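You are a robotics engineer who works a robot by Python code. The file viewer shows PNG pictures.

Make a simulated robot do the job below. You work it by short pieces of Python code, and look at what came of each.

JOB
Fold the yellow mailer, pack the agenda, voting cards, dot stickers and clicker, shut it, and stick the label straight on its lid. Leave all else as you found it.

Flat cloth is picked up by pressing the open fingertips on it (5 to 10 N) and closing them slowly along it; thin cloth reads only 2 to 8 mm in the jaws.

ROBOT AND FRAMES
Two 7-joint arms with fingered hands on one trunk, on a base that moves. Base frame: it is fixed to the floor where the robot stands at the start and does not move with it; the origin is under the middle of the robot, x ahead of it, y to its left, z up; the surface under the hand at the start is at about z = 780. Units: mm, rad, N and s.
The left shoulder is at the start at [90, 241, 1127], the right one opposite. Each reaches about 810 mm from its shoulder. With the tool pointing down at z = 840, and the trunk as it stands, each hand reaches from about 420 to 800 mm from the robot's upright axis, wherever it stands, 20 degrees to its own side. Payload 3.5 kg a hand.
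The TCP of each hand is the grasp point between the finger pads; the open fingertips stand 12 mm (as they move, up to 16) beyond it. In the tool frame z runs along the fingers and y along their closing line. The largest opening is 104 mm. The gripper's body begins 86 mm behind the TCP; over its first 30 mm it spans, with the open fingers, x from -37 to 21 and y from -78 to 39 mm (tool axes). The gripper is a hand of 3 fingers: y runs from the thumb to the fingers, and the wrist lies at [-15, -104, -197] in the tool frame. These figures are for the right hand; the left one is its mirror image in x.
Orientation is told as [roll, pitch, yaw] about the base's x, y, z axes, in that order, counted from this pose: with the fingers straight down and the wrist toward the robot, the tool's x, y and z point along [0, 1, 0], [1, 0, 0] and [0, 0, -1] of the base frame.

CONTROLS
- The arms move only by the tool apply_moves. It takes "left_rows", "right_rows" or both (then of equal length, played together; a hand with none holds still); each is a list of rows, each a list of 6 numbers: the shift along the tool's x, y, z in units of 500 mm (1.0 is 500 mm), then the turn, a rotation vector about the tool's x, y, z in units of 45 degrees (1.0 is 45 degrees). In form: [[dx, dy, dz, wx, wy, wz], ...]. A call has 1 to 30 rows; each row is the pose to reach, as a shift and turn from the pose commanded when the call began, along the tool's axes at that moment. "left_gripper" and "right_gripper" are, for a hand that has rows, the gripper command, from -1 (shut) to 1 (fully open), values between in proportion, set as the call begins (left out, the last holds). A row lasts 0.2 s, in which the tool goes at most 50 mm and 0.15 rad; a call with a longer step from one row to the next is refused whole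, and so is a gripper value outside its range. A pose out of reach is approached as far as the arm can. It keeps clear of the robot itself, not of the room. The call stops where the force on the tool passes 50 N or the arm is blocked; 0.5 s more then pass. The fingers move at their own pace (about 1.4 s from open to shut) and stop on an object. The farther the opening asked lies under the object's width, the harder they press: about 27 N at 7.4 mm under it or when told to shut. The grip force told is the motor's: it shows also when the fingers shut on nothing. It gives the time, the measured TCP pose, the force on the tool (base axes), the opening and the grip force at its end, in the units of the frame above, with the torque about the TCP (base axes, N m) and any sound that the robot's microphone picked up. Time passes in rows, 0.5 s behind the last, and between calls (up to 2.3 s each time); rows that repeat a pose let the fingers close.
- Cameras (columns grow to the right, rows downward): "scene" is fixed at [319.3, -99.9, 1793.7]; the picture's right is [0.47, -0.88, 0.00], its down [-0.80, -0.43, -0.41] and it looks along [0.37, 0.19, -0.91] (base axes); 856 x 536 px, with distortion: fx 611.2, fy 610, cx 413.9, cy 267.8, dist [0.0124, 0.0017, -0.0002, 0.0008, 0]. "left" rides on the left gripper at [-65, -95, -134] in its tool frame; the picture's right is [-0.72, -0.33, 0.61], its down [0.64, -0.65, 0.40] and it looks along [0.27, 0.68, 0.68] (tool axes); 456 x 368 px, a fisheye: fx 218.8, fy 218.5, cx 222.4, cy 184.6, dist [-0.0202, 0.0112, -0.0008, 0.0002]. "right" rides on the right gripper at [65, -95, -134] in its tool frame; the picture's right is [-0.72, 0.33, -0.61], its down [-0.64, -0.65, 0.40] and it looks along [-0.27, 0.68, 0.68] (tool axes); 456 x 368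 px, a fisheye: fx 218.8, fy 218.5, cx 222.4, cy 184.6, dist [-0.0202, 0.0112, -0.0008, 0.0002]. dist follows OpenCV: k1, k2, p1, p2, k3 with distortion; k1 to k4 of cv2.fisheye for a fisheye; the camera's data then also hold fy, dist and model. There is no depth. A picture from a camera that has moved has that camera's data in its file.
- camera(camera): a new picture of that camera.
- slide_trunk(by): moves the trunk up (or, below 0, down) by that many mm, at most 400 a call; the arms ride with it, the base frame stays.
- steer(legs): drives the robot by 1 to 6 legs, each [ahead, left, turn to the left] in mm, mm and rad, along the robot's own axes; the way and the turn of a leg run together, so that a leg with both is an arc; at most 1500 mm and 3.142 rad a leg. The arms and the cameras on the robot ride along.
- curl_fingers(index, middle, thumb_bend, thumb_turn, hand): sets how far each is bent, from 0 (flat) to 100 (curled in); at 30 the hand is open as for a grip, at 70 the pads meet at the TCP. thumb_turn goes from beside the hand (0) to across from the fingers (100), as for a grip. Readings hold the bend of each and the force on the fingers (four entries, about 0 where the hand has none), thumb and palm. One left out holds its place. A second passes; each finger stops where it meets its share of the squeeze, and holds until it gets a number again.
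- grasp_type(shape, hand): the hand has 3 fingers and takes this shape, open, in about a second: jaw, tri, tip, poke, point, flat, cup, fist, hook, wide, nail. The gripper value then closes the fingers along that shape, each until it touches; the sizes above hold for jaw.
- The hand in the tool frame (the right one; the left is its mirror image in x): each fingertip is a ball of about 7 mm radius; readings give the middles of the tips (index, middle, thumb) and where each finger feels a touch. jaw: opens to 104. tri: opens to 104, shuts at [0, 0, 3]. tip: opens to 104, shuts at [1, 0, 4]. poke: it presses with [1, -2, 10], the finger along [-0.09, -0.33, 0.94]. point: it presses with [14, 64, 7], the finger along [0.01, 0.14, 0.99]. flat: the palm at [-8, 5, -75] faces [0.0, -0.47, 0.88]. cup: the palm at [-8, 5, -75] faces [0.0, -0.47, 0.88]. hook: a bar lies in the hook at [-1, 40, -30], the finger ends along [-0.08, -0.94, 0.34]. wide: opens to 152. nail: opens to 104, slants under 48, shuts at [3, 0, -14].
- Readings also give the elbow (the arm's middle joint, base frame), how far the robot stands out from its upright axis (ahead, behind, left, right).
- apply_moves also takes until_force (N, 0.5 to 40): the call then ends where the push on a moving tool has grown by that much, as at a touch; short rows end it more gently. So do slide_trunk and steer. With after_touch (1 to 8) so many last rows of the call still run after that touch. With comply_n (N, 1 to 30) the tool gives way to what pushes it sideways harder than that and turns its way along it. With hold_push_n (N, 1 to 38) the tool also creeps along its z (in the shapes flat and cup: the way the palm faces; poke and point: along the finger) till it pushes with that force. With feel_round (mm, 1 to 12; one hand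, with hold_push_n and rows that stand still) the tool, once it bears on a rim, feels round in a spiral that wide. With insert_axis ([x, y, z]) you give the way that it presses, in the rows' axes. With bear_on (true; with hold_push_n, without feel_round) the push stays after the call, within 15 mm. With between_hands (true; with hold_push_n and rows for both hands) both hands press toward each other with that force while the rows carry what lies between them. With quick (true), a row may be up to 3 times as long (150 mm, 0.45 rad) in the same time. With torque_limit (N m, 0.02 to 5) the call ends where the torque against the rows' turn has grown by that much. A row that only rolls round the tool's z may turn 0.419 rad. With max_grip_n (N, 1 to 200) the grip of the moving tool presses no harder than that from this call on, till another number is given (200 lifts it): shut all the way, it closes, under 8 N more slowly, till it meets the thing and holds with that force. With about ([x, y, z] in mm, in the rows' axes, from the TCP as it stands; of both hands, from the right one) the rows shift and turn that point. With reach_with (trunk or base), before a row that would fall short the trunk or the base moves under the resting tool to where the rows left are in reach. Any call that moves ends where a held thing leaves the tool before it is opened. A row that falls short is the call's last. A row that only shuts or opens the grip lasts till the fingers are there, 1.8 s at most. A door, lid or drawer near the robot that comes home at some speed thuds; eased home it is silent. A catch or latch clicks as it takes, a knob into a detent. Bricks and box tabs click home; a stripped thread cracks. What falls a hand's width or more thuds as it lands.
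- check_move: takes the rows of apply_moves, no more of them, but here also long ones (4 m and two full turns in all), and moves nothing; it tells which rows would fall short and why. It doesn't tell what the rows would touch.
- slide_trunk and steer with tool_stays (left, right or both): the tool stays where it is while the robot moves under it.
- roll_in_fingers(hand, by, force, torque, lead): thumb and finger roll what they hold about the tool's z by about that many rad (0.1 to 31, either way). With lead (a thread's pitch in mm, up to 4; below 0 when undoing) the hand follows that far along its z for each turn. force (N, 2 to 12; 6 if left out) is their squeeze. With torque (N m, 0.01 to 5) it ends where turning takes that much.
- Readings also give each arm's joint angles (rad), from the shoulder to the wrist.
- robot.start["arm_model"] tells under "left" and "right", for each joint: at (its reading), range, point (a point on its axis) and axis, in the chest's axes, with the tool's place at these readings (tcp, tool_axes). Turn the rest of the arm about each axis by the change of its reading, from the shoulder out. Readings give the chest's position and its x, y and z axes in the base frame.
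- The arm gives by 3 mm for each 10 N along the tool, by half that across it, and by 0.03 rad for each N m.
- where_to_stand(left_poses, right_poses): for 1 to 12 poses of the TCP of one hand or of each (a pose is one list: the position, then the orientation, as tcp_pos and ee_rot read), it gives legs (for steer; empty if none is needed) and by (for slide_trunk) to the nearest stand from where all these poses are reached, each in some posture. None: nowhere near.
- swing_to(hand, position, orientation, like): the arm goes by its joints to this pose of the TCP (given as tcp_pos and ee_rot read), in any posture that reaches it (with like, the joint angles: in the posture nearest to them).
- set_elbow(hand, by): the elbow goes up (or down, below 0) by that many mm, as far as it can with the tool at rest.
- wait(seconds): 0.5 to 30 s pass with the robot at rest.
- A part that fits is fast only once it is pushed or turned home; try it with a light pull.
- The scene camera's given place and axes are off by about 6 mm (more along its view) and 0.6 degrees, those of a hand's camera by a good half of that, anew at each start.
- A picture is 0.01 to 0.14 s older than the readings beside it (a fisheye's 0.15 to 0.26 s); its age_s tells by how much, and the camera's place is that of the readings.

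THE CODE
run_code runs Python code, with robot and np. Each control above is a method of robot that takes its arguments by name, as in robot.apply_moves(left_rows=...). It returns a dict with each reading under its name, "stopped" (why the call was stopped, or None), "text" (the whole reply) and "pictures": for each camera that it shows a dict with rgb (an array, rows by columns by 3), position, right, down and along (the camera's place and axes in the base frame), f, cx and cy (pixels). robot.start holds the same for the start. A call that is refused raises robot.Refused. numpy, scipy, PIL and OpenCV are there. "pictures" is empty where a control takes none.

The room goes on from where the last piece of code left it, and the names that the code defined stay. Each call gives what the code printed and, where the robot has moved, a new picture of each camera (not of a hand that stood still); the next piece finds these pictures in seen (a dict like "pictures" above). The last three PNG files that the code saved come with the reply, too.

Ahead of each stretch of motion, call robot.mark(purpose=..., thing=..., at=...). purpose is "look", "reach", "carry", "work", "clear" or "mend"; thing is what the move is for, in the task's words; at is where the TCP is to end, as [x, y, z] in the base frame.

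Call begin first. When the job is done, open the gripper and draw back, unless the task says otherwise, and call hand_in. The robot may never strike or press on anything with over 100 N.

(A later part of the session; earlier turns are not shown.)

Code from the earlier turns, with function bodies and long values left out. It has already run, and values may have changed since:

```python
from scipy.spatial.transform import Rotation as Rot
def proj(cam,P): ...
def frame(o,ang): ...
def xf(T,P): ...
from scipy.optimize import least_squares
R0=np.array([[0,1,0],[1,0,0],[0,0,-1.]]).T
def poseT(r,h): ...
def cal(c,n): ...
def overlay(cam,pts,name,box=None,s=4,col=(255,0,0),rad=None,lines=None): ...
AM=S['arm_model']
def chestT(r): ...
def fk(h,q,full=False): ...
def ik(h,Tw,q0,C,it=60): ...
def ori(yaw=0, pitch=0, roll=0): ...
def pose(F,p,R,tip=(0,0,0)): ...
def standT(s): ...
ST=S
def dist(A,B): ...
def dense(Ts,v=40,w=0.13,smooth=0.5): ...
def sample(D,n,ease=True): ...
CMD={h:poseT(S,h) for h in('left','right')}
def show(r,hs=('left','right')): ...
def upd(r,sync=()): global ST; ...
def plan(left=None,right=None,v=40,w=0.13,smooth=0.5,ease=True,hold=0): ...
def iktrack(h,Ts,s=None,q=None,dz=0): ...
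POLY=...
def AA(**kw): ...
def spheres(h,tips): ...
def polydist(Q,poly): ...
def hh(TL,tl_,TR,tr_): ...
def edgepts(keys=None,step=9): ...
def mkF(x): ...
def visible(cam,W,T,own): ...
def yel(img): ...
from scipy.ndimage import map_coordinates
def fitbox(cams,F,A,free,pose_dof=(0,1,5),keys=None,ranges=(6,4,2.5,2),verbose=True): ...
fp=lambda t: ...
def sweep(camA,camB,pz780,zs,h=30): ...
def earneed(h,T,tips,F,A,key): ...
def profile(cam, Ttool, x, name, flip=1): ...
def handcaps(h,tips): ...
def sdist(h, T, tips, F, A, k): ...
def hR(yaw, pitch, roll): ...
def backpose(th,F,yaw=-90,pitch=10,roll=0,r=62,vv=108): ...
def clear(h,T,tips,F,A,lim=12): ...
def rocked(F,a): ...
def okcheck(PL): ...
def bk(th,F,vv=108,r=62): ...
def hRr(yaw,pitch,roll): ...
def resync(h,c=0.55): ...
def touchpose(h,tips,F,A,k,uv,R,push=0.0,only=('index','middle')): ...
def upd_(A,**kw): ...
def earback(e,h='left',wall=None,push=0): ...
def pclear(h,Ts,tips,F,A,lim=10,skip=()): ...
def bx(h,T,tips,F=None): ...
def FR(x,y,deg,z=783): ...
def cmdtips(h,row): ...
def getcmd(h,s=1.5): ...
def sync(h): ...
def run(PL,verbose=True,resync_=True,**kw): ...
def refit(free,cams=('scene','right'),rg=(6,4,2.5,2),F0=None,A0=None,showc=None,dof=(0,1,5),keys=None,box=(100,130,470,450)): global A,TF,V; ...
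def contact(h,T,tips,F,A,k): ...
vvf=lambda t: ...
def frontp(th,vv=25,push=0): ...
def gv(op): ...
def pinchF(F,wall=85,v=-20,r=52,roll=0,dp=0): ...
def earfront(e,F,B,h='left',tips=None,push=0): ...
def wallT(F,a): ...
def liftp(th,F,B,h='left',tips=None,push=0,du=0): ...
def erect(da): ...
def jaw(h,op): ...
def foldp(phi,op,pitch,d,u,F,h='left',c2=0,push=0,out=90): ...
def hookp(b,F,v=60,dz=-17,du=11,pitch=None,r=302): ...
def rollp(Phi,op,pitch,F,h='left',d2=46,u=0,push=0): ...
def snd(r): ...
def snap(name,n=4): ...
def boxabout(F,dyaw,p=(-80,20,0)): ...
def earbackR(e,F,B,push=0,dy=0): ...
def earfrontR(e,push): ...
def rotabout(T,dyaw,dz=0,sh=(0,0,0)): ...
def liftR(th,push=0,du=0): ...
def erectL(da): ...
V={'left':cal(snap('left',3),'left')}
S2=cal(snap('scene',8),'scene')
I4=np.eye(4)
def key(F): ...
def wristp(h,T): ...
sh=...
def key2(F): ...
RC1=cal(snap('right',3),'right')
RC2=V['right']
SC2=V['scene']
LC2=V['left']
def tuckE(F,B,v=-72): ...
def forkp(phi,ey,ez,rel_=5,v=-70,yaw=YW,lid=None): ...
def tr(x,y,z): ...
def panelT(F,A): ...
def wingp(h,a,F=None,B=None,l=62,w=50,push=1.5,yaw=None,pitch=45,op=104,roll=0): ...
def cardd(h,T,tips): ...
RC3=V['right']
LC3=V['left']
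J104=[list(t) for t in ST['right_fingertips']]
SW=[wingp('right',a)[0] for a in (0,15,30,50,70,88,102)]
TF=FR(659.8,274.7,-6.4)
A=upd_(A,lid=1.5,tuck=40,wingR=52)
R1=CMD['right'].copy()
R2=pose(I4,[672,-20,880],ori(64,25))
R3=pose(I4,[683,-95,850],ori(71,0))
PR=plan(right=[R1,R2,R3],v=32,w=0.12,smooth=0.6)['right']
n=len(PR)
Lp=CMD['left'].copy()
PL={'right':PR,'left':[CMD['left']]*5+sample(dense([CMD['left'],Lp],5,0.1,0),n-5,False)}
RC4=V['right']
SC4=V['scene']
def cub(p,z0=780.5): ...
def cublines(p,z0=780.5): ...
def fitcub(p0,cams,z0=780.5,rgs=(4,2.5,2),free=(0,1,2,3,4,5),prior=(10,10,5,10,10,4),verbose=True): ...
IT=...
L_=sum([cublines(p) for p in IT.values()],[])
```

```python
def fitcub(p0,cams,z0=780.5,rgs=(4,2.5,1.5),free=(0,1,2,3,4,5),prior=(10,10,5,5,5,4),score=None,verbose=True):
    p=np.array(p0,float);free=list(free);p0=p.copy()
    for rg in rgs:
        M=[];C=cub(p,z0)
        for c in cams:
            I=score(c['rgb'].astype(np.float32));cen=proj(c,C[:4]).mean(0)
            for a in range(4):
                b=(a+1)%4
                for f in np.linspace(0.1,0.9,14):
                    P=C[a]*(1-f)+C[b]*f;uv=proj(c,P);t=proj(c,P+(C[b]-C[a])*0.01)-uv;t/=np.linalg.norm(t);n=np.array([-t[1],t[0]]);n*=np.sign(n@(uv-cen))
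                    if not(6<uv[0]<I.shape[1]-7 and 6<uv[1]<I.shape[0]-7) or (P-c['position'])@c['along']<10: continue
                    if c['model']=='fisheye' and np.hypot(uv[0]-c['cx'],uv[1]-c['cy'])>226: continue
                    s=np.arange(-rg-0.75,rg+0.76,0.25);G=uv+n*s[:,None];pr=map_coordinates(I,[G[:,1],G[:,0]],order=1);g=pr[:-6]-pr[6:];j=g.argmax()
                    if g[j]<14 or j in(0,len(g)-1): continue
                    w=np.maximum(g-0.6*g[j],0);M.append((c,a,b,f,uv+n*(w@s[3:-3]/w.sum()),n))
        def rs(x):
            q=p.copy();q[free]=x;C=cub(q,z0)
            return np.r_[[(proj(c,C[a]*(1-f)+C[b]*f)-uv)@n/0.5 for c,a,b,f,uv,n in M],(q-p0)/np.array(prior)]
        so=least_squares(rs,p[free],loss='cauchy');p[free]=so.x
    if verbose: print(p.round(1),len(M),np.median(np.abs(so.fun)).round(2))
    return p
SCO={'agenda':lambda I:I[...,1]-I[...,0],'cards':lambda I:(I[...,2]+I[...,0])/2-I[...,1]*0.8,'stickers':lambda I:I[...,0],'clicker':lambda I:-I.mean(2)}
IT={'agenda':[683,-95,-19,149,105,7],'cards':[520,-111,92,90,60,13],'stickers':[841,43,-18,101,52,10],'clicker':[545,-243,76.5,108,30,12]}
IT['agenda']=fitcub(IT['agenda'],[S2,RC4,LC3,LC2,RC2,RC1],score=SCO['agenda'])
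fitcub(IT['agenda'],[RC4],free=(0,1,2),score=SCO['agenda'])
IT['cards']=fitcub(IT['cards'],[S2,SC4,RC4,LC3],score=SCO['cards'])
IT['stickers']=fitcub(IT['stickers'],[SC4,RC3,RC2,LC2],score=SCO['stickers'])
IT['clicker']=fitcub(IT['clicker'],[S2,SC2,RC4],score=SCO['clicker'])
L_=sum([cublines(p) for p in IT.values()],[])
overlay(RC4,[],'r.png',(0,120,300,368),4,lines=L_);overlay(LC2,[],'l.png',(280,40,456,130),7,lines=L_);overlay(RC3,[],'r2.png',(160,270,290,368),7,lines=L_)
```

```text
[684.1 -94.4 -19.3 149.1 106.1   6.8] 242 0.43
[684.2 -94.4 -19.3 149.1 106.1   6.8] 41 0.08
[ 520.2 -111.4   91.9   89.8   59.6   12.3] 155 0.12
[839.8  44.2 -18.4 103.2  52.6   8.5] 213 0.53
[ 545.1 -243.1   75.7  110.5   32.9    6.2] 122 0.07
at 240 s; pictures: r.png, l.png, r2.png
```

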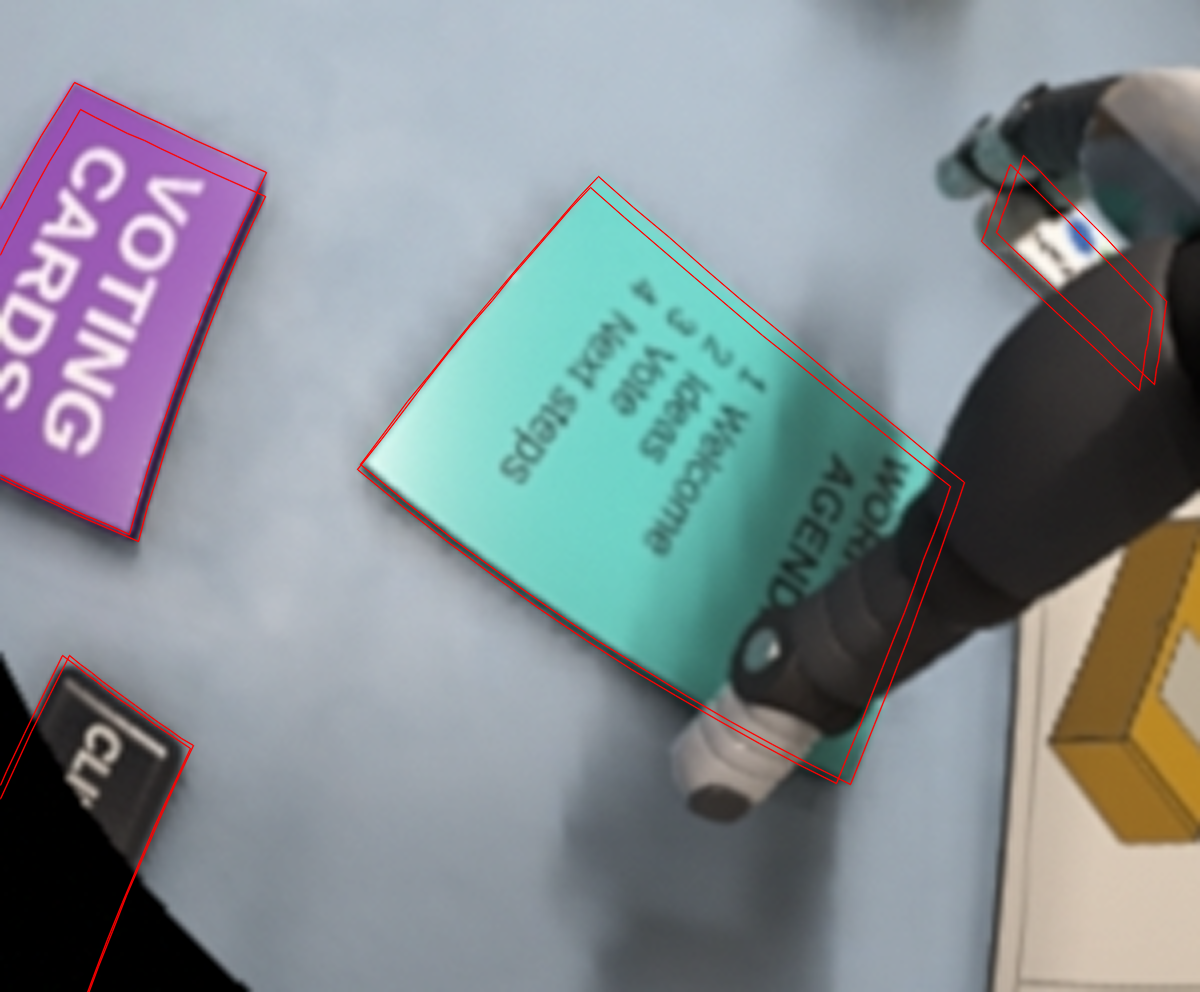

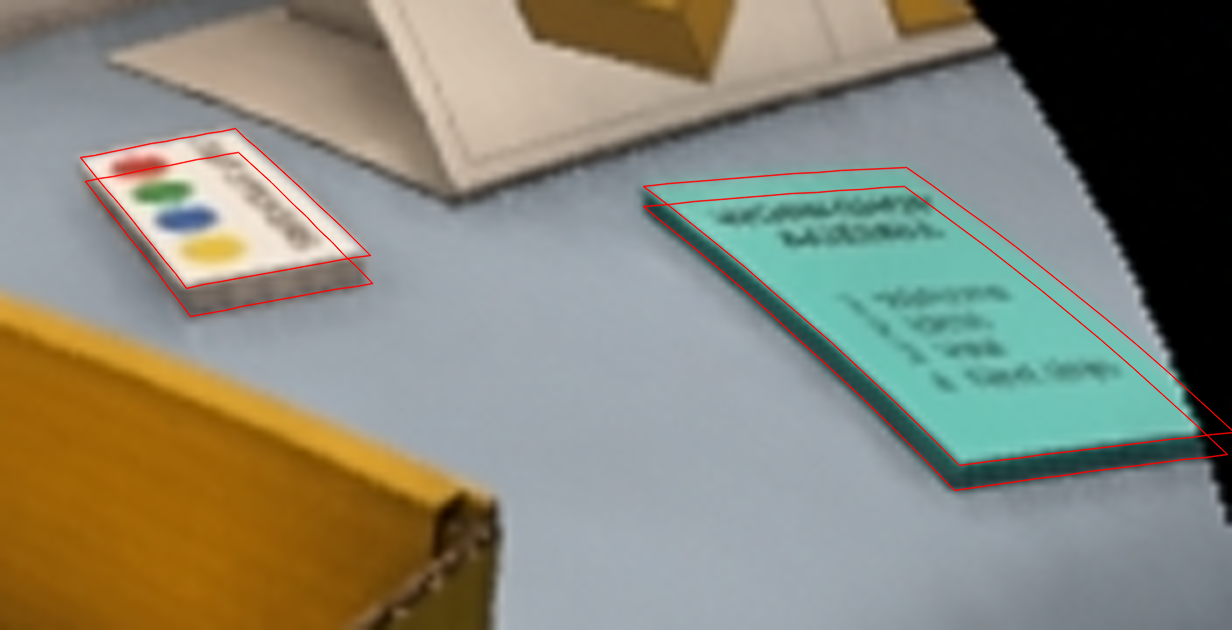

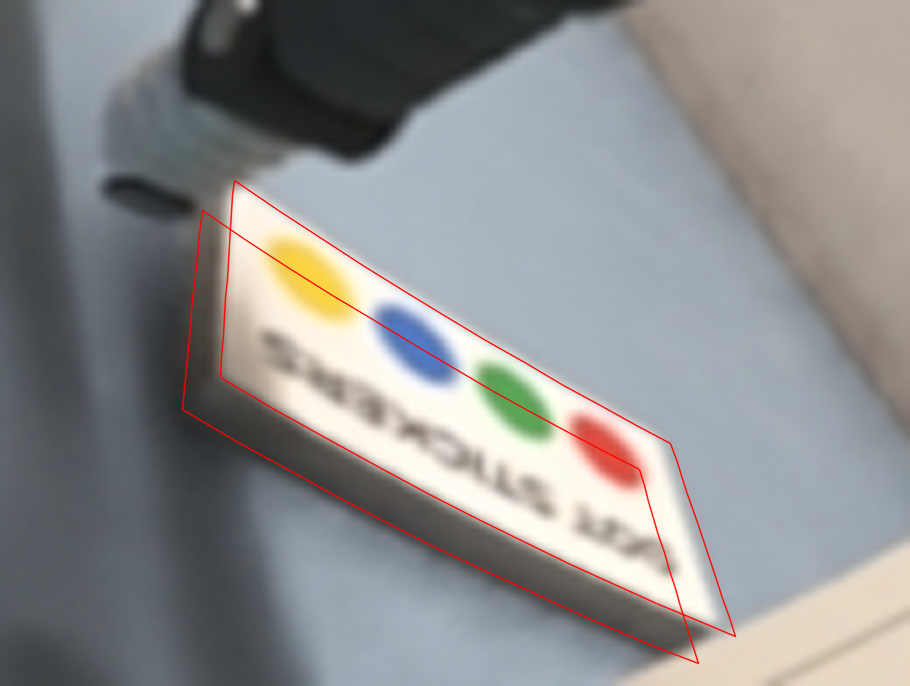

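```python
TF=FR(660.3,275.3,-6.5);A=upd_(A,lid=0,tuck=39,wingR=57)
ag=IT['agenda'];GA=pose(I4,[ag[0],ag[1],793],ori(ag[2]+90),(-1,-0.5,0))
off=poseT(ST,'right')[:3,3]-CMD['right'][:3,3];print('track offset',off.round(1));GA[:2,3]-=off[:2]
PR=plan(right=[GA],v=14,w=0.1)['right']
PL={'right':PR,'left':[CMD['left']]*len(PR)}
robot.mark(purpose='reach',thing='agenda',at=[float(ag[0]),float(ag[1]),788.])
r=run(PL,right_gripper=0.58,left_gripper=-0.04);print(r['right_fingertips'],r['left_fingertips'])
print(xf(poseT(ST,'right'),np.array(r['right_fingertips'])).round(1))
c=cal(snap('right',2),'right');overlay(c,xf(poseT(ST,'right'),np.array(r['right_fingertips'])),'r.png',(60,100,330,368),4,lines=cublines(ag),rad=7)
```

```text
track offset [ 2.   1.2 -0.1]
t 242.0 stopped: None sound: []
  right [682.4 -95.7 793.5] [-0.17  0.06 70.99] F [0.0, -0.5, 0.7] open 118.2 g 0.1 ff [0.0, 0.0, 0.0, 0.1, 0.0, 0.0] q [ 1.83  0.97 -2.19  1.19 -0.55  0.91  1.57]
  left [584.9 305.8 827.2] [-20.     0.   -13.64] F [0.5, 0.2, -0.8] open 49.1 g 0.1 ff [0.0, 0.0, 0.0, 0.0, 0.0, 0.1] q [ 0.6   0.41 -0.77  2.26  0.39 -1.5   0.95]
[[6.4, 65.2, -0.8], [-10.7, 67.5, -0.5], [0.4, -66.2, -2.1]] [[-6.1, 32.2, 4.5], [11.7, 32.1, 4.4], [-0.2, -33.5, 3.1]]
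[[ 697.6  -32.   794.2]
 [ 714.5  -35.4  794. ]
 [ 660.5 -158.2  795.7]]
at 242 s; pictures: scene, right, left, r.png
```

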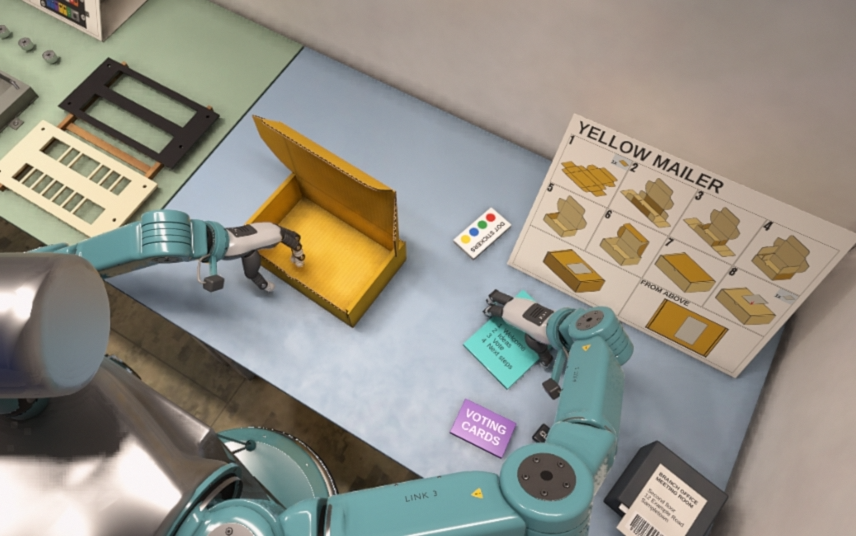

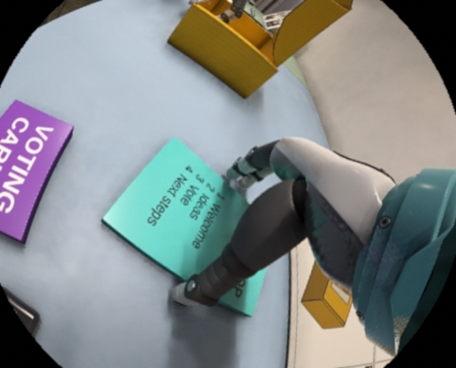

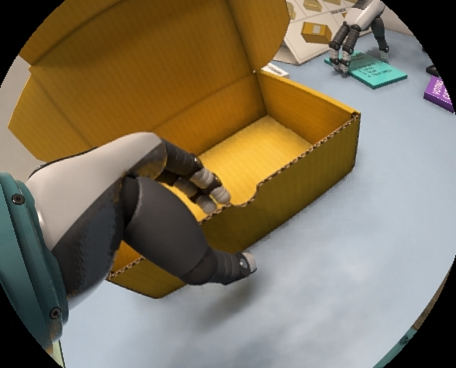

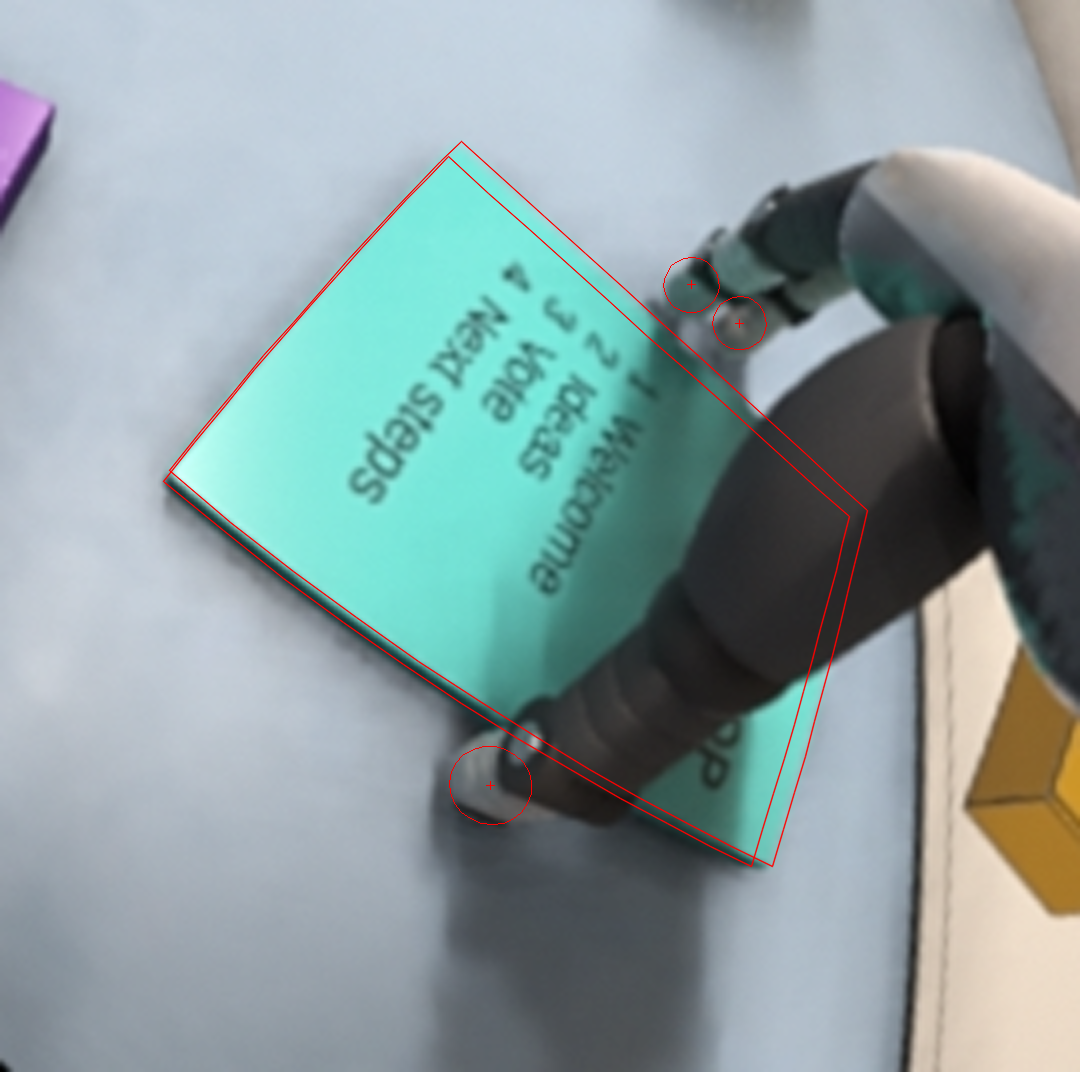

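```python
T1=pose(I4,[ag[0],ag[1],783.5],ori(ag[2]+90,1.0),(-1,0,0))
Tm=pose(I4,[ag[0],ag[1],790],ori(ag[2]+90,1.0),(-1,0,0))
r=run({'right':[Tm]+sample(dense([Tm,T1],2,0.1,0),3,False)},until_force=2.5)
print(xf(poseT(ST,'right'),np.array(r['right_fingertips'])).round(1),r.get('right_touch'))
r=run({'right':[CMD['right']]*5},right_gripper=-1.0,max_grip_n=15,hold_push_n=3)
print(r['right_fingertips'],xf(poseT(ST,'right'),np.array(r['right_fingertips'])).round(1),r.get('right_touch'))
print(xf(poseT(ST,'right'),np.array([t for t in r.get('right_touch') if t])).round(1))
c=cal(snap('right',2),'right');overlay(c,xf(poseT(ST,'right'),np.array(r['right_fingertips'])),'r.png',(60,100,330,368),4,lines=cublines(ag),rad=7)
```

```text
t 243.5 stopped: stopped in row 4 (right hand): the force on the tool changed by as much as was asked; the commanded pose now lies on the row's line, as far along as the tool got sound: []
  right [684.1 -94.2 785.6] [ 0.29 -0.97 70.82] F [0.9, 0.5, 0.9] open 121.4 g 0.0 ff [0.0, 0.6, 0.0, 0.0, 0.1, 0.1] q [ 1.78  0.96 -2.16  1.16 -0.52  0.92  1.54]
[[ 700.2  -30.2  788.5]
 [ 716.3  -34.9  787.9]
 [ 660.8 -158.4  786.8]] [None, [-9.7, 70.7, 7.2], None]
t 245.2 stopped: None sound: []
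  right [682.7 -94.3 788.9] [ 0.17 -1.38 70.76] F [-0.8, 0.3, 3.8] open 109.6 g 15.6 ff [0.4, 2.4, 0.0, 0.0, 1.9, 0.1] q [ 1.79  0.96 -2.16  1.16 -0.52  0.92  1.54]
[[5.8, 58.7, 2.3], [-11.1, 61.3, 2.9], [0.4, -61.2, -0.4]] [[ 696.6  -36.9  788. ]
 [ 713.4  -40.   787.4]
 [ 662.2 -151.9  787.8]] [[6.1, 52.2, 0.7], [-10.3, 63.7, 10.4], [-0.6, -58.9, 4.7]]
[[ 694.1  -43.   789.5]
 [ 713.5  -37.3  780. ]
 [ 663.9 -150.   782.8]]
at 245 s; pictures: scene, right, r.png
```

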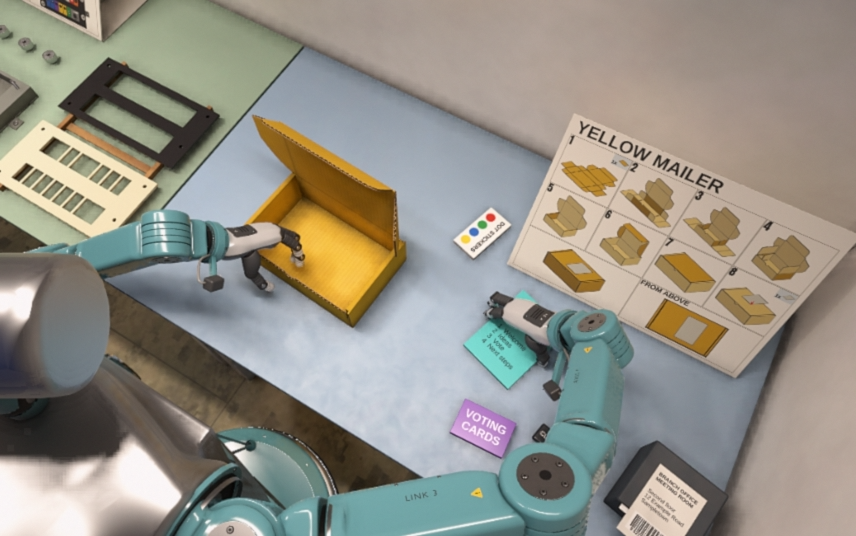

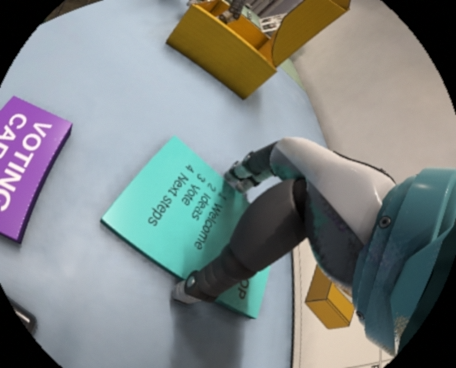

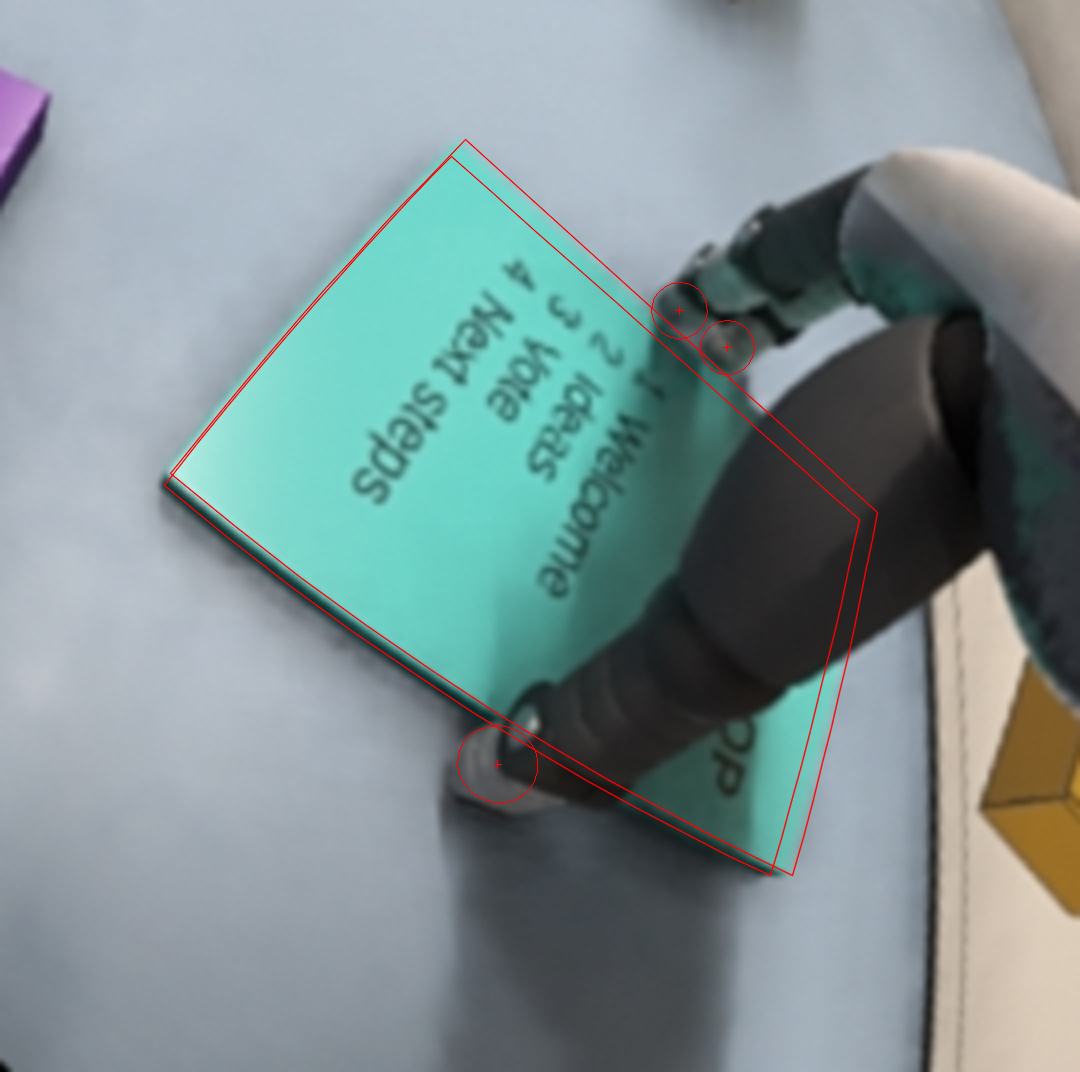

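```python
r=robot.wait(seconds=0.5);upd(r);show(r,['right'])
def touches(h='right'):
    T=poseT(ST,h);tt=ST.get(h+'_touch') or [None]*3
    print('tips',ST[h+'_fingertips'],'z',xf(T,np.array(ST[h+'_fingertips']))[:,2].round(1),'touch',tt,[None if t is None else round(float(xf(T,t)[2]),1) for t in tt],ST[h+'_bend'])
touches()
```

```text
t 245.7 stopped: None sound: []
  right [683.4 -94.4 789.4] [ 0.06 -1.09 70.82] F [-0.6, 0.2, 6.3] open 100.0 g 15.0 ff [10.8, 6.4, 0.1, 0.1, 16.4, 0.0] q [ 1.8   0.96 -2.17  1.17 -0.52  0.92  1.54]
tips [[5.5, 57.1, 2.5], [-10.8, 57.2, 3.9], [0.3, -59.0, 2.4]] z [788.  786.6 785.9] touch [[6.5, 52.0, 1.9], [-10.6, 53.2, 4.6], [-0.2, -53.8, -0.1]] [788.5, 785.8, 788.5] [32.0, 32.0, 33.0, 97.0]
at 246 s; pictures: scene, right
```

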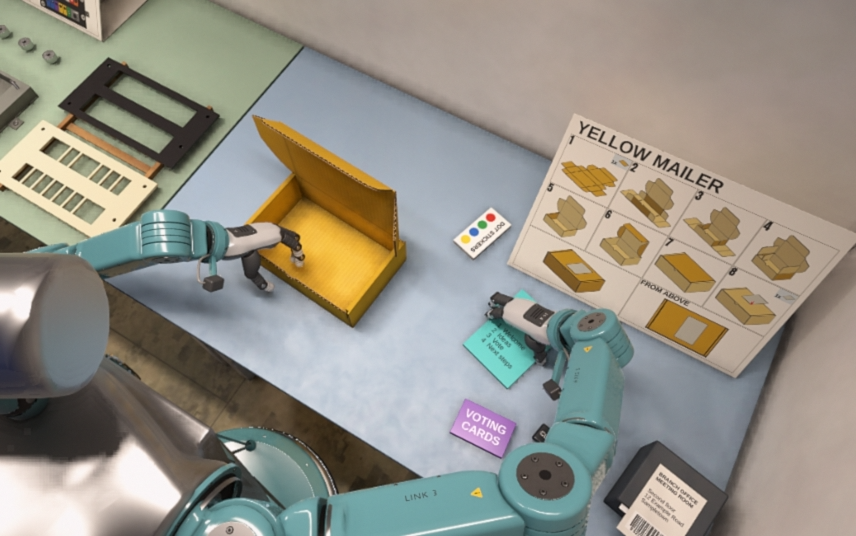

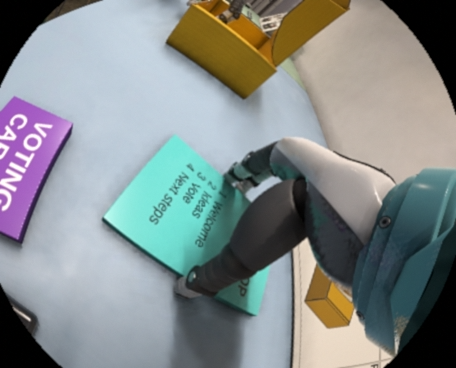

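```python
tW=[list(t) for t in ST['right_fingertips']];tL=[list(t) for t in ST['left_fingertips']]
def objpts(p,T,z0=780.5):
    C=cub(p,z0);P=np.concatenate([np.linspace(C[a],C[b],14) for a,b in((0,1),(1,2),(2,3),(3,0),(4,5),(5,6),(6,7),(7,4))]);return xf(np.linalg.inv(T),P)
def oclear(Ts,P,F,A,lim=15):
    out={}
    for i,T in enumerate(Ts):
        W=xf(T,P)
        for k,Tp in panelT(F,A).items():
            d=polydist(xf(np.linalg.inv(Tp),W),POLY[k]).min()
            if d<lim and (k not in out or d<out[k][0]): out[k]=(round(d),i)
    return out
TG=poseT(ST,'right').copy();PA=objpts(ag,TG)
G0=CMD['right'].copy()
Ra=G0.copy();Ra[2,3]+=25
Rb=pose(I4,[650,-70,875],ori(58,1));Rc=pose(TF,[-75,-170,118],ori(25,1));Rd=pose(TF,[-55,-55,118],ori(5,1));Re=pose(TF,[-8,0,108],ori(0,1))
PRa=sample(dense([G0,Ra],8,0.1,0),3,False);CM0=CMD['right'].copy();CMD['right']=Ra
PRb=plan(right=[Rb,Rc,Rd,Re],v=30,w=0.11,smooth=0.7)['right'];CMD['right']=CM0;PR=PRa+PRb;print(len(PR))
print(pclear('right',PR[3:],tW,TF,A,25),oclear(PR,PA,TF,A,30))
def wingL(a,l=52,w=46,push=1.5,yaw=None,pitch=None,F=None,B=None):
    F=TF if F is None else F;B=upd_(A if B is None else B,wingL=a)
    yaw=np.interp(a,[0,60,130],[86,80,66]) if yaw is None else yaw;pitch=np.interp(a,[0,90,130],[62,55,50]) if pitch is None else pitch
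    return touchpose('left',tL,F,B,'wingL',(156+l,113+w),ori(-yaw,pitch,0),push,only=('index',)),B
for a in (0,15,30,50,70,90,110,128):
    T,B=wingL(a);print(a,bx('left',T,tL),contact('left',T,tL,TF,B,'wingL'),clear('left',T,tL,TF,B,20),round(np.linalg.norm(wristp('left',T)-xf(standT(ST['robot x, y, heading']),sh['left']))))
iktrack('left',[wingL(a)[0] for a in (0,30,70,128)])
```

```text
20
{'front-thumb': (23.0, 0.97), 'lid-middle1': (20.0, 1.0)} {'outR': (27, 10), 'topR': (26, 10), 'front': (27, 18), 'wingR': (27, 15)}
0 [[91.0, 159.0, 124.0], [109.0, 160.0, 124.0], [95.0, 191.0, 67.0]] ('index', [226.0, 179.0, -9.0], -0.3) ['wingL-index -0', 'FRAME-wrist 25'] 615
15 [[77.0, 160.0, 124.0], [94.0, 162.0, 124.0], [79.0, 193.0, 67.0]] ('index', [208.0, 159.0, -9.0], -0.3) ['wingL-index -0'] 595
30 [[65.0, 157.0, 124.0], [82.0, 160.0, 124.0], [66.0, 192.0, 68.0]] ('index', [208.0, 159.0, -9.0], -0.3) ['wingL-index -0'] 577
50 [[50.0, 149.0, 124.0], [68.0, 152.0, 124.0], [51.0, 186.0, 69.0]] ('index', [208.0, 159.0, -9.0], -0.3) ['wingL-index -0'] 552
70 [[40.0, 137.0, 124.0], [57.0, 141.0, 124.0], [38.0, 175.0, 70.0]] ('index', [208.0, 159.0, -9.0], -0.3) ['wingL-index -0'] 525
90 [[34.0, 122.0, 124.0], [51.0, 127.0, 124.0], [29.0, 161.0, 71.0]] ('index', [208.0, 159.0, -9.0], -0.3) ['wingL-index -0'] 497
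110 [[34.0, 106.0, 124.0], [50.0, 112.0, 124.0], [25.0, 146.0, 73.0]] ('index', [208.0, 159.0, -9.0], -0.3) ['bearL-thumb 15', 'outL-thumb 13', 'topL-thumb 14', 'wingL-index -0'] 473
128 [[36.0, 95.0, 124.0], [52.0, 102.0, 124.0], [24.0, 137.0, 74.0]] ('middle', [208.0, 142.0, -9.0], -0.3) ['bearL-thumb 7', 'outL-thumb 4', 'topL-thumb 5', 'inL-thumb 14', 'wingL-middle -0'] 453
    [ 1.12  0.96 -1.25  1.94  1.53 -0.05 -0.4 ] 124 0.67 elbow [ 423.  753. 1015.] wrist [599. 538. 983.]
    [ 1.4   0.49 -1.86  0.46  0.38  1.63  1.08] 0 0.0 elbow [ 513.  636. 1017.] wrist [761. 668. 891.]
    [ 1.48  0.77 -1.89  1.09  0.37  1.21  0.94] 0 0.0 elbow [ 482.  711. 1050.] wrist [713. 651. 904.]
    [ 1.51  0.93 -1.85  1.55  0.44  0.68  0.81] 0 0.0 elbow [ 455.  745. 1066.] wrist [655. 604. 931.]
at 246 s; pictures: none, as the robot has not moved
```

```python
def wingL(a,l=54,w=42,push=1.5,F=None,B=None):
    F=TF if F is None else F;B=upd_(A if B is None else B,wingL=a)
    yaw=np.interp(a,[0,60,140],[-8,0,10]);roll=np.interp(a,[0,140],[-62,-58])
    return touchpose('left',tL,F,B,'wingL',(156+l,113+w),ori(yaw,0,roll),push),B
Rpl=pose(TF,[-2,0,9],ori(0,1))
for a in (0,15,30,50,70,90,110,125,140):
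    T,B=wingL(a);print(a,bx('left',T,tL),contact('left',T,tL,TF,B,'wingL'),clear('left',T,tL,TF,B,20),hh(T,tL,Rpl,tW),round(np.linalg.norm(wristp('left',T)-xf(standT(ST['robot x, y, heading']),sh['left']))))
fl=np.mean(tL[:2],0)
La=CMD['left'].copy();La[:3,3]+=TF[:3,:3]@[0,14,52]
Lb=pose(TF,[0,165,135],ori(-8,0,-45),fl);Lc=pose(TF,[85,215,130],ori(-8,0,-60),fl);Ld=pose(TF,[108,200,128],ori(-8,0,-62),fl);Le=wingL(0,push=-10)[0]
PLl=plan(left=[La,Lb,Lc,Ld,Le],v=28,w=0.11,smooth=0.5)['left'];print(len(PLl),pclear('left',PLl,tL,TF,A,15))
n=len(PR);PLl=PLl+[PLl[-1]]*(n-len(PLl))
print([hh(a,tL,b,tW)[2] for a,b in zip(PLl,PR)])
PL={'left':PLl,'right':PR};okcheck(PL);iktrack('right',PR[::3]+[PR[-1],Rpl]);iktrack('left',PLl[::4]+[wingL(a)[0] for a in (0,70,140)])
```

```text
0 [[154.0, 151.0, 134.0], [155.0, 159.0, 118.0], [90.0, 164.0, 129.0]] ('thumb', [213.0, 164.0, -10.0], -0.3) ['wingL-thumb -0'] ('thumb', 'palm', 151) 519
15 [[136.0, 167.0, 134.0], [137.0, 176.0, 118.0], [71.0, 178.0, 129.0]] ('thumb', [213.0, 178.0, -8.0], -0.3) ['wingL-thumb -0'] ('thumb', 'palm', 157) 499
30 [[68.0, 151.0, 134.0], [69.0, 159.0, 118.0], [3.0, 159.0, 129.0]] ('index', [218.0, 151.0, -9.0], -0.3) ['wingL-index -0'] ('thumb', 'cam', 115) 425
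50 [[56.0, 145.0, 134.0], [56.0, 154.0, 118.0], [-10.0, 151.0, 129.0]] ('index', [218.0, 152.0, -9.0], -0.3) ['wingL-index -0'] ('thumb', 'cam', 99) 401
70 [[45.0, 135.0, 134.0], [45.0, 144.0, 118.0], [-21.0, 138.0, 129.0]] ('index', [218.0, 153.0, -9.0], -0.3) ['wingL-index -0'] ('thumb', 'cam', 83) 378
90 [[38.0, 122.0, 134.0], [38.0, 131.0, 118.0], [-27.0, 122.0, 129.0]] ('index', [218.0, 155.0, -9.0], -0.3) ['wingL-index -0'] ('thumb', 'cam', 68) 359
110 [[37.0, 107.0, 134.0], [35.0, 116.0, 118.0], [-29.0, 104.0, 129.0]] ('index', [218.0, 156.0, -9.0], -0.3) ['wingL-index -0'] ('thumb', 'cam', 58) 345
125 [[39.0, 95.0, 134.0], [37.0, 104.0, 118.0], [-27.0, 90.0, 129.0]] ('index', [218.0, 157.0, -9.0], -0.3) ['wingL-index -0'] ('thumb', 'cam', 55) 338
140 [[44.0, 84.0, 134.0], [43.0, 94.0, 118.0], [-21.0, 77.0, 129.0]] ('index', [218.0, 158.0, -9.0], -0.3) ['wingL-index -0'] ('thumb', 'palm', 49) 336
16 {'wingL-index': (15.0, 0.72), 'wingL-thumb': (-1.0, 0.92)}
[330, 339, 354, 369, 379, 388, 391, 390, 383, 377, 374, 365, 336, 302, 269, 240, 216, 190, 164, 152]
left 20 every row is in reach
right 20 right hand would fall short: row 12, 13, 14, 15, 16, 17, 18, 19, 20 (row 12: joint 6, 7 at its end (1 is at the shoulder); short by 18.0 mm and 0.052 rad; another posture of the arm reaches the last pose; with reach_with the robot looks for a place from which the rows are in reach)
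    [ 1.81  0.97 -2.17  1.17 -0.53  0.93  1.56] 0 0.0 elbow [ 413. -194. 1119.] wrist [ 662. -201.  992.]
    [ 1.93  1.03 -2.21  1.31 -0.59  0.89  1.68] 0 0.0 elbow [ 397. -205. 1138.] wrist [ 651. -195. 1021.]
    [ 2.35  1.18 -2.49  1.81 -0.95  0.61  2.37] 0 0.0 elbow [ 342. -229. 1179.] wrist [ 585. -139. 1073.]
    [ 2.45  1.16 -2.55  2.04 -1.29  0.48  2.98] 27 0.14 elbow [ 341. -226. 1192.] wrist [ 556.  -84. 1083.]
    [ 2.42  0.9  -2.55  1.98 -0.93  0.32  2.98] 75 0.43 elbow [ 395. -185. 1229.] wrist [ 588.  -35. 1094.]
    [ 2.64  0.02 -2.55  2.32  0.87 -0.71  2.44] 0 0.0 elbow [ 444.   49. 1342.] wrist [ 485.  177. 1096.]
    [ 2.59 -0.25 -2.5   1.96  1.31 -0.65  2.3 ] 0 0.0 elbow [ 449.  130. 1321.] wrist [ 533.  262. 1088.]
    [ 2.56 -0.27 -2.51  1.89  1.37 -0.65  2.25] 0 0.0 elbow [ 453.  137. 1314.] wrist [ 544.  273. 1086.]
    [ 2.17 -0.22 -2.51  1.77  1.04 -0.86  2.37] 0 0.0 elbow [ 512.  118. 1218.] wrist [549. 273. 987.]
    [ 0.63  0.41 -0.76  2.27  0.42 -1.54  0.95] 0 0.0 elbow [395. 625. 877.] wrist [ 504.  412. 1021.]
    [ 0.62  0.61 -0.41  2.27  0.88 -1.41  0.86] 0 0.0 elbow [386. 687. 905.] wrist [ 541.  514. 1060.]
    [ 0.57  0.72 -0.15  1.9   1.42 -1.21  0.51] 0 0.0 elbow [369. 720. 923.] wrist [ 610.  638. 1040.]
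    [ 0.83  0.54 -0.19  1.31  1.59 -1.24  0.2 ] 0 0.0 elbow [436. 672. 933.] wrist [708. 669. 996.]
    [ 1.01  0.4  -0.28  1.05  1.53 -1.2   0.13] 0 0.0 elbow [480. 629. 954.] wrist [757. 623. 993.]
    [ 0.97  0.42 -0.28  1.13  1.53 -1.19  0.17] 0 0.0 elbow [470. 636. 945.] wrist [745. 624. 993.]
    [ 0.5   0.62 -0.2   1.93  1.29 -0.99  0.69] 0 0.0 elbow [359. 696. 897.] wrist [601. 601. 999.]
    [ 0.48  0.51 -0.32  2.11  0.82 -1.01  1.08] 0 0.0 elbow [358. 663. 876.] wrist [ 566.  528. 1005.]
at 246 s; pictures: scene
```

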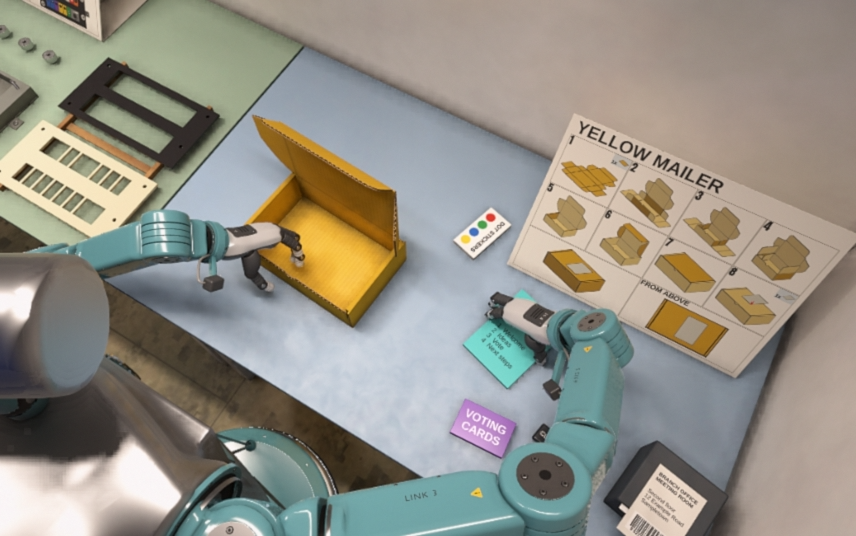

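```python
CH_=chestT(ST)
def fkw(h,q): return CH_@fk(h,q)
def ypr(T,F=I4):
    R=F[:3,:3].T@T[:3,:3]@R0.T;e=Rot.from_matrix(R).as_euler('ZYX',degrees=True);return np.round([e[0],-e[1],e[2]]).tolist()
q0=np.array(ST['right_joint angles']);print(dist(fkw('right',q0),poseT(ST,'right')))
qa=ik('right',pose(I4,[670,-90,840],ori(68,5)),q0,CH_)[0]
qb=ik('right',Rd,[1.3,0.3,-1.2,2.0,0.3,-1.6,1.2],CH_)[0];print(qa.round(2),qb.round(2))
for f in np.linspace(0,1,11):
    q=qa*(1-f)+qb*f;T=fkw('right',q);print(round(f,1),q.round(2),T[:3,3].round(),bx('right',T,[[0,0,0]]),ypr(T))
print(AM['right']['axis'][6],AM['right']['tool_axes'])
print(np.array(AM['right']['tool_axes'])@np.array(AM['right']['axis'][6]))
```

```text
(np.float64(2.3816892080653407), np.float64(0.0031085031074983634))
[ 1.94  1.09 -2.18  1.34 -0.55  0.91  1.65] [ 1.45  0.42 -1.38  2.22  0.69 -1.85  1.56]
0.0 [ 1.94  1.09 -2.18  1.34 -0.55  0.91  1.65] [670. -90. 840.] [[51.0, -362.0, 57.0]] [68.0, 5.0, -0.0]
0.1 [ 1.89  1.02 -2.1   1.43 -0.43  0.64  1.64] [725. -18. 861.] [[97.0, -284.0, 78.0]] [64.0, 15.0, -6.0]
0.2 [ 1.84  0.96 -2.02  1.51 -0.3   0.36  1.63] [764.  48. 887.] [[129.0, -215.0, 104.0]] [58.0, 24.0, -8.0]
0.3 [ 1.79  0.89 -1.94  1.6  -0.18  0.09  1.62] [788. 102. 911.] [[147.0, -157.0, 128.0]] [49.0, 32.0, -6.0]
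0.4 [ 1.74  0.82 -1.86  1.69 -0.06 -0.19  1.61] [799. 146. 928.] [[152.0, -113.0, 145.0]] [38.0, 36.0, -1.0]
0.5 [ 1.69  0.76 -1.78  1.78  0.07 -0.47  1.61] [796. 180. 935.] [[145.0, -80.0, 152.0]] [25.0, 36.0, 6.0]
0.6 [ 1.64  0.69 -1.7   1.87  0.19 -0.74  1.6 ] [779. 205. 933.] [[126.0, -56.0, 150.0]] [15.0, 32.0, 11.0]
0.7 [ 1.6   0.62 -1.62  1.96  0.32 -1.02  1.59] [749. 224. 923.] [[94.0, -41.0, 140.0]] [7.0, 25.0, 12.0]
0.8 [ 1.55  0.55 -1.54  2.05  0.44 -1.29  1.58] [707. 234. 912.] [[51.0, -35.0, 129.0]] [2.0, 17.0, 11.0]
0.9 [ 1.5   0.49 -1.46  2.13  0.56 -1.57  1.57] [655. 236. 903.] [[-1.0, -40.0, 120.0]] [-0.0, 9.0, 7.0]
1.0 [ 1.45  0.42 -1.38  2.22  0.69 -1.85  1.56] [599. 227. 901.] [[-55.0, -55.0, 118.0]] [-2.0, 1.0, -0.0]
[0.7459, -0.0006, -0.6661] [[0.0003, 1.0, -0.0005], [0.9808, -0.0002, 0.1948], [0.1948, -0.0006, -0.9808]]
[-0.   0.6  0.8]
at 246 s; pictures: none, as the robot has not moved
```

```python
CMD['right']=CM0
N=16
route=dense([Ra,pose(I4,[640,-65,880],ori(58,1)),pose(TF,[-70,-175,135],ori(25,1)),pose(TF,[-50,-55,122],ori(5,1)),Re],30,10,0.9)
RT=sample(route,N,False)
qs=ik('right',Ra,q0,CH_)[0];qe=ik('right',Re,qb,CH_)[0];print(qs.round(2),qe.round(2))
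def cost(x):
    Q=np.r_[[qs],x.reshape(N,7)];res=[(np.diff(Q,axis=0)*[1.5,1.5,1.2,1,0.8,0.8,0.8]).ravel()*4,np.diff(Q,2,axis=0).ravel()*8]
    for i in range(N):
        T=fkw('right',Q[i+1]);w=1/12 if i<N-1 else 1
        res.append((T[:3,3]-RT[i][:3,3])*w);wt=0.8 if i<N-3 else (3 if i<N-1 else 100)
        res.append((T[:3,2]-RT[i][:3,2])*wt)
        if i>=N-3: res.append((T[:3,1]-RT[i][:3,1])*wt)
    return np.concatenate(res)
x0=np.array([qs+(qe-qs)*(i+1)/N for i in range(N)]).ravel()
so=least_squares(cost,x0,max_nfev=40);Q=so.x.reshape(N,7);TS=[fkw('right',q) for q in Q]
for q,T in zip(Q,TS): print(q.round(2),bx('right',T,[[0,0,0]]),ypr(T,TF),round(xf(T,PA)[:,2].min()-783))
```

```text
[ 1.86  0.98 -2.18  1.2  -0.55  0.94  1.59] [ 1.47  0.22 -1.4   1.89  0.64 -1.79  1.55]
[ 1.9   1.13 -2.17  1.36 -0.45  0.87  1.58] [[49.0, -356.0, 53.0]] [72.0, 10.0, 0.0] 35
[ 1.93  1.26 -2.17  1.51 -0.36  0.78  1.57] [[33.0, -346.0, 74.0]] [66.0, 18.0, 2.0] 48
[ 1.94  1.37 -2.17  1.66 -0.26  0.67  1.56] [[18.0, -332.0, 91.0]] [59.0, 25.0, 4.0] 57
[ 1.95  1.45 -2.18  1.81 -0.16  0.53  1.55] [[4.0, -311.0, 102.0]] [51.0, 29.0, 9.0] 59
[ 1.94  1.5  -2.2   1.96 -0.06  0.37  1.54] [[-10.0, -287.0, 109.0]] [42.0, 31.0, 14.0] 59
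[ 1.93  1.53 -2.21  2.1   0.05  0.19  1.53] [[-23.0, -261.0, 115.0]] [34.0, 31.0, 20.0] 59
[ 1.93  1.53 -2.2   2.23  0.16  0.01  1.53] [[-37.0, -236.0, 121.0]] [27.0, 28.0, 25.0] 61
[ 1.94  1.49 -2.19  2.34  0.28 -0.18  1.53] [[-49.0, -210.0, 126.0]] [22.0, 23.0, 28.0] 66
[ 1.95  1.41 -2.15  2.42  0.39 -0.36  1.55] [[-59.0, -183.0, 130.0]] [20.0, 18.0, 28.0] 73
[ 1.96  1.27 -2.1   2.45  0.5  -0.54  1.58] [[-63.0, -156.0, 131.0]] [20.0, 13.0, 26.0] 79
[ 1.97  1.1  -2.05  2.44  0.6  -0.72  1.62] [[-62.0, -129.0, 130.0]] [20.0, 9.0, 22.0] 86
[ 1.98  0.91 -1.99  2.4   0.7  -0.88  1.67] [[-57.0, -101.0, 127.0]] [20.0, 5.0, 18.0] 91
[ 1.98  0.72 -1.94  2.32  0.79 -1.03  1.73] [[-51.0, -73.0, 123.0]] [18.0, 2.0, 13.0] 96
[ 1.97  0.53 -1.9   2.21  0.87 -1.18  1.78] [[-39.0, -47.0, 118.0]] [13.0, 1.0, 9.0] 98
[ 1.95  0.36 -1.88  2.06  0.93 -1.31  1.83] [[-24.0, -23.0, 113.0]] [7.0, 0.0, 4.0] 98
[ 1.93  0.19 -1.86  1.89  0.98 -1.44  1.88] [[-8.0, -0.0, 108.0]] [0.0, 1.0, 0.0] 99
at 246 s; pictures: none, as the robot has not moved
```

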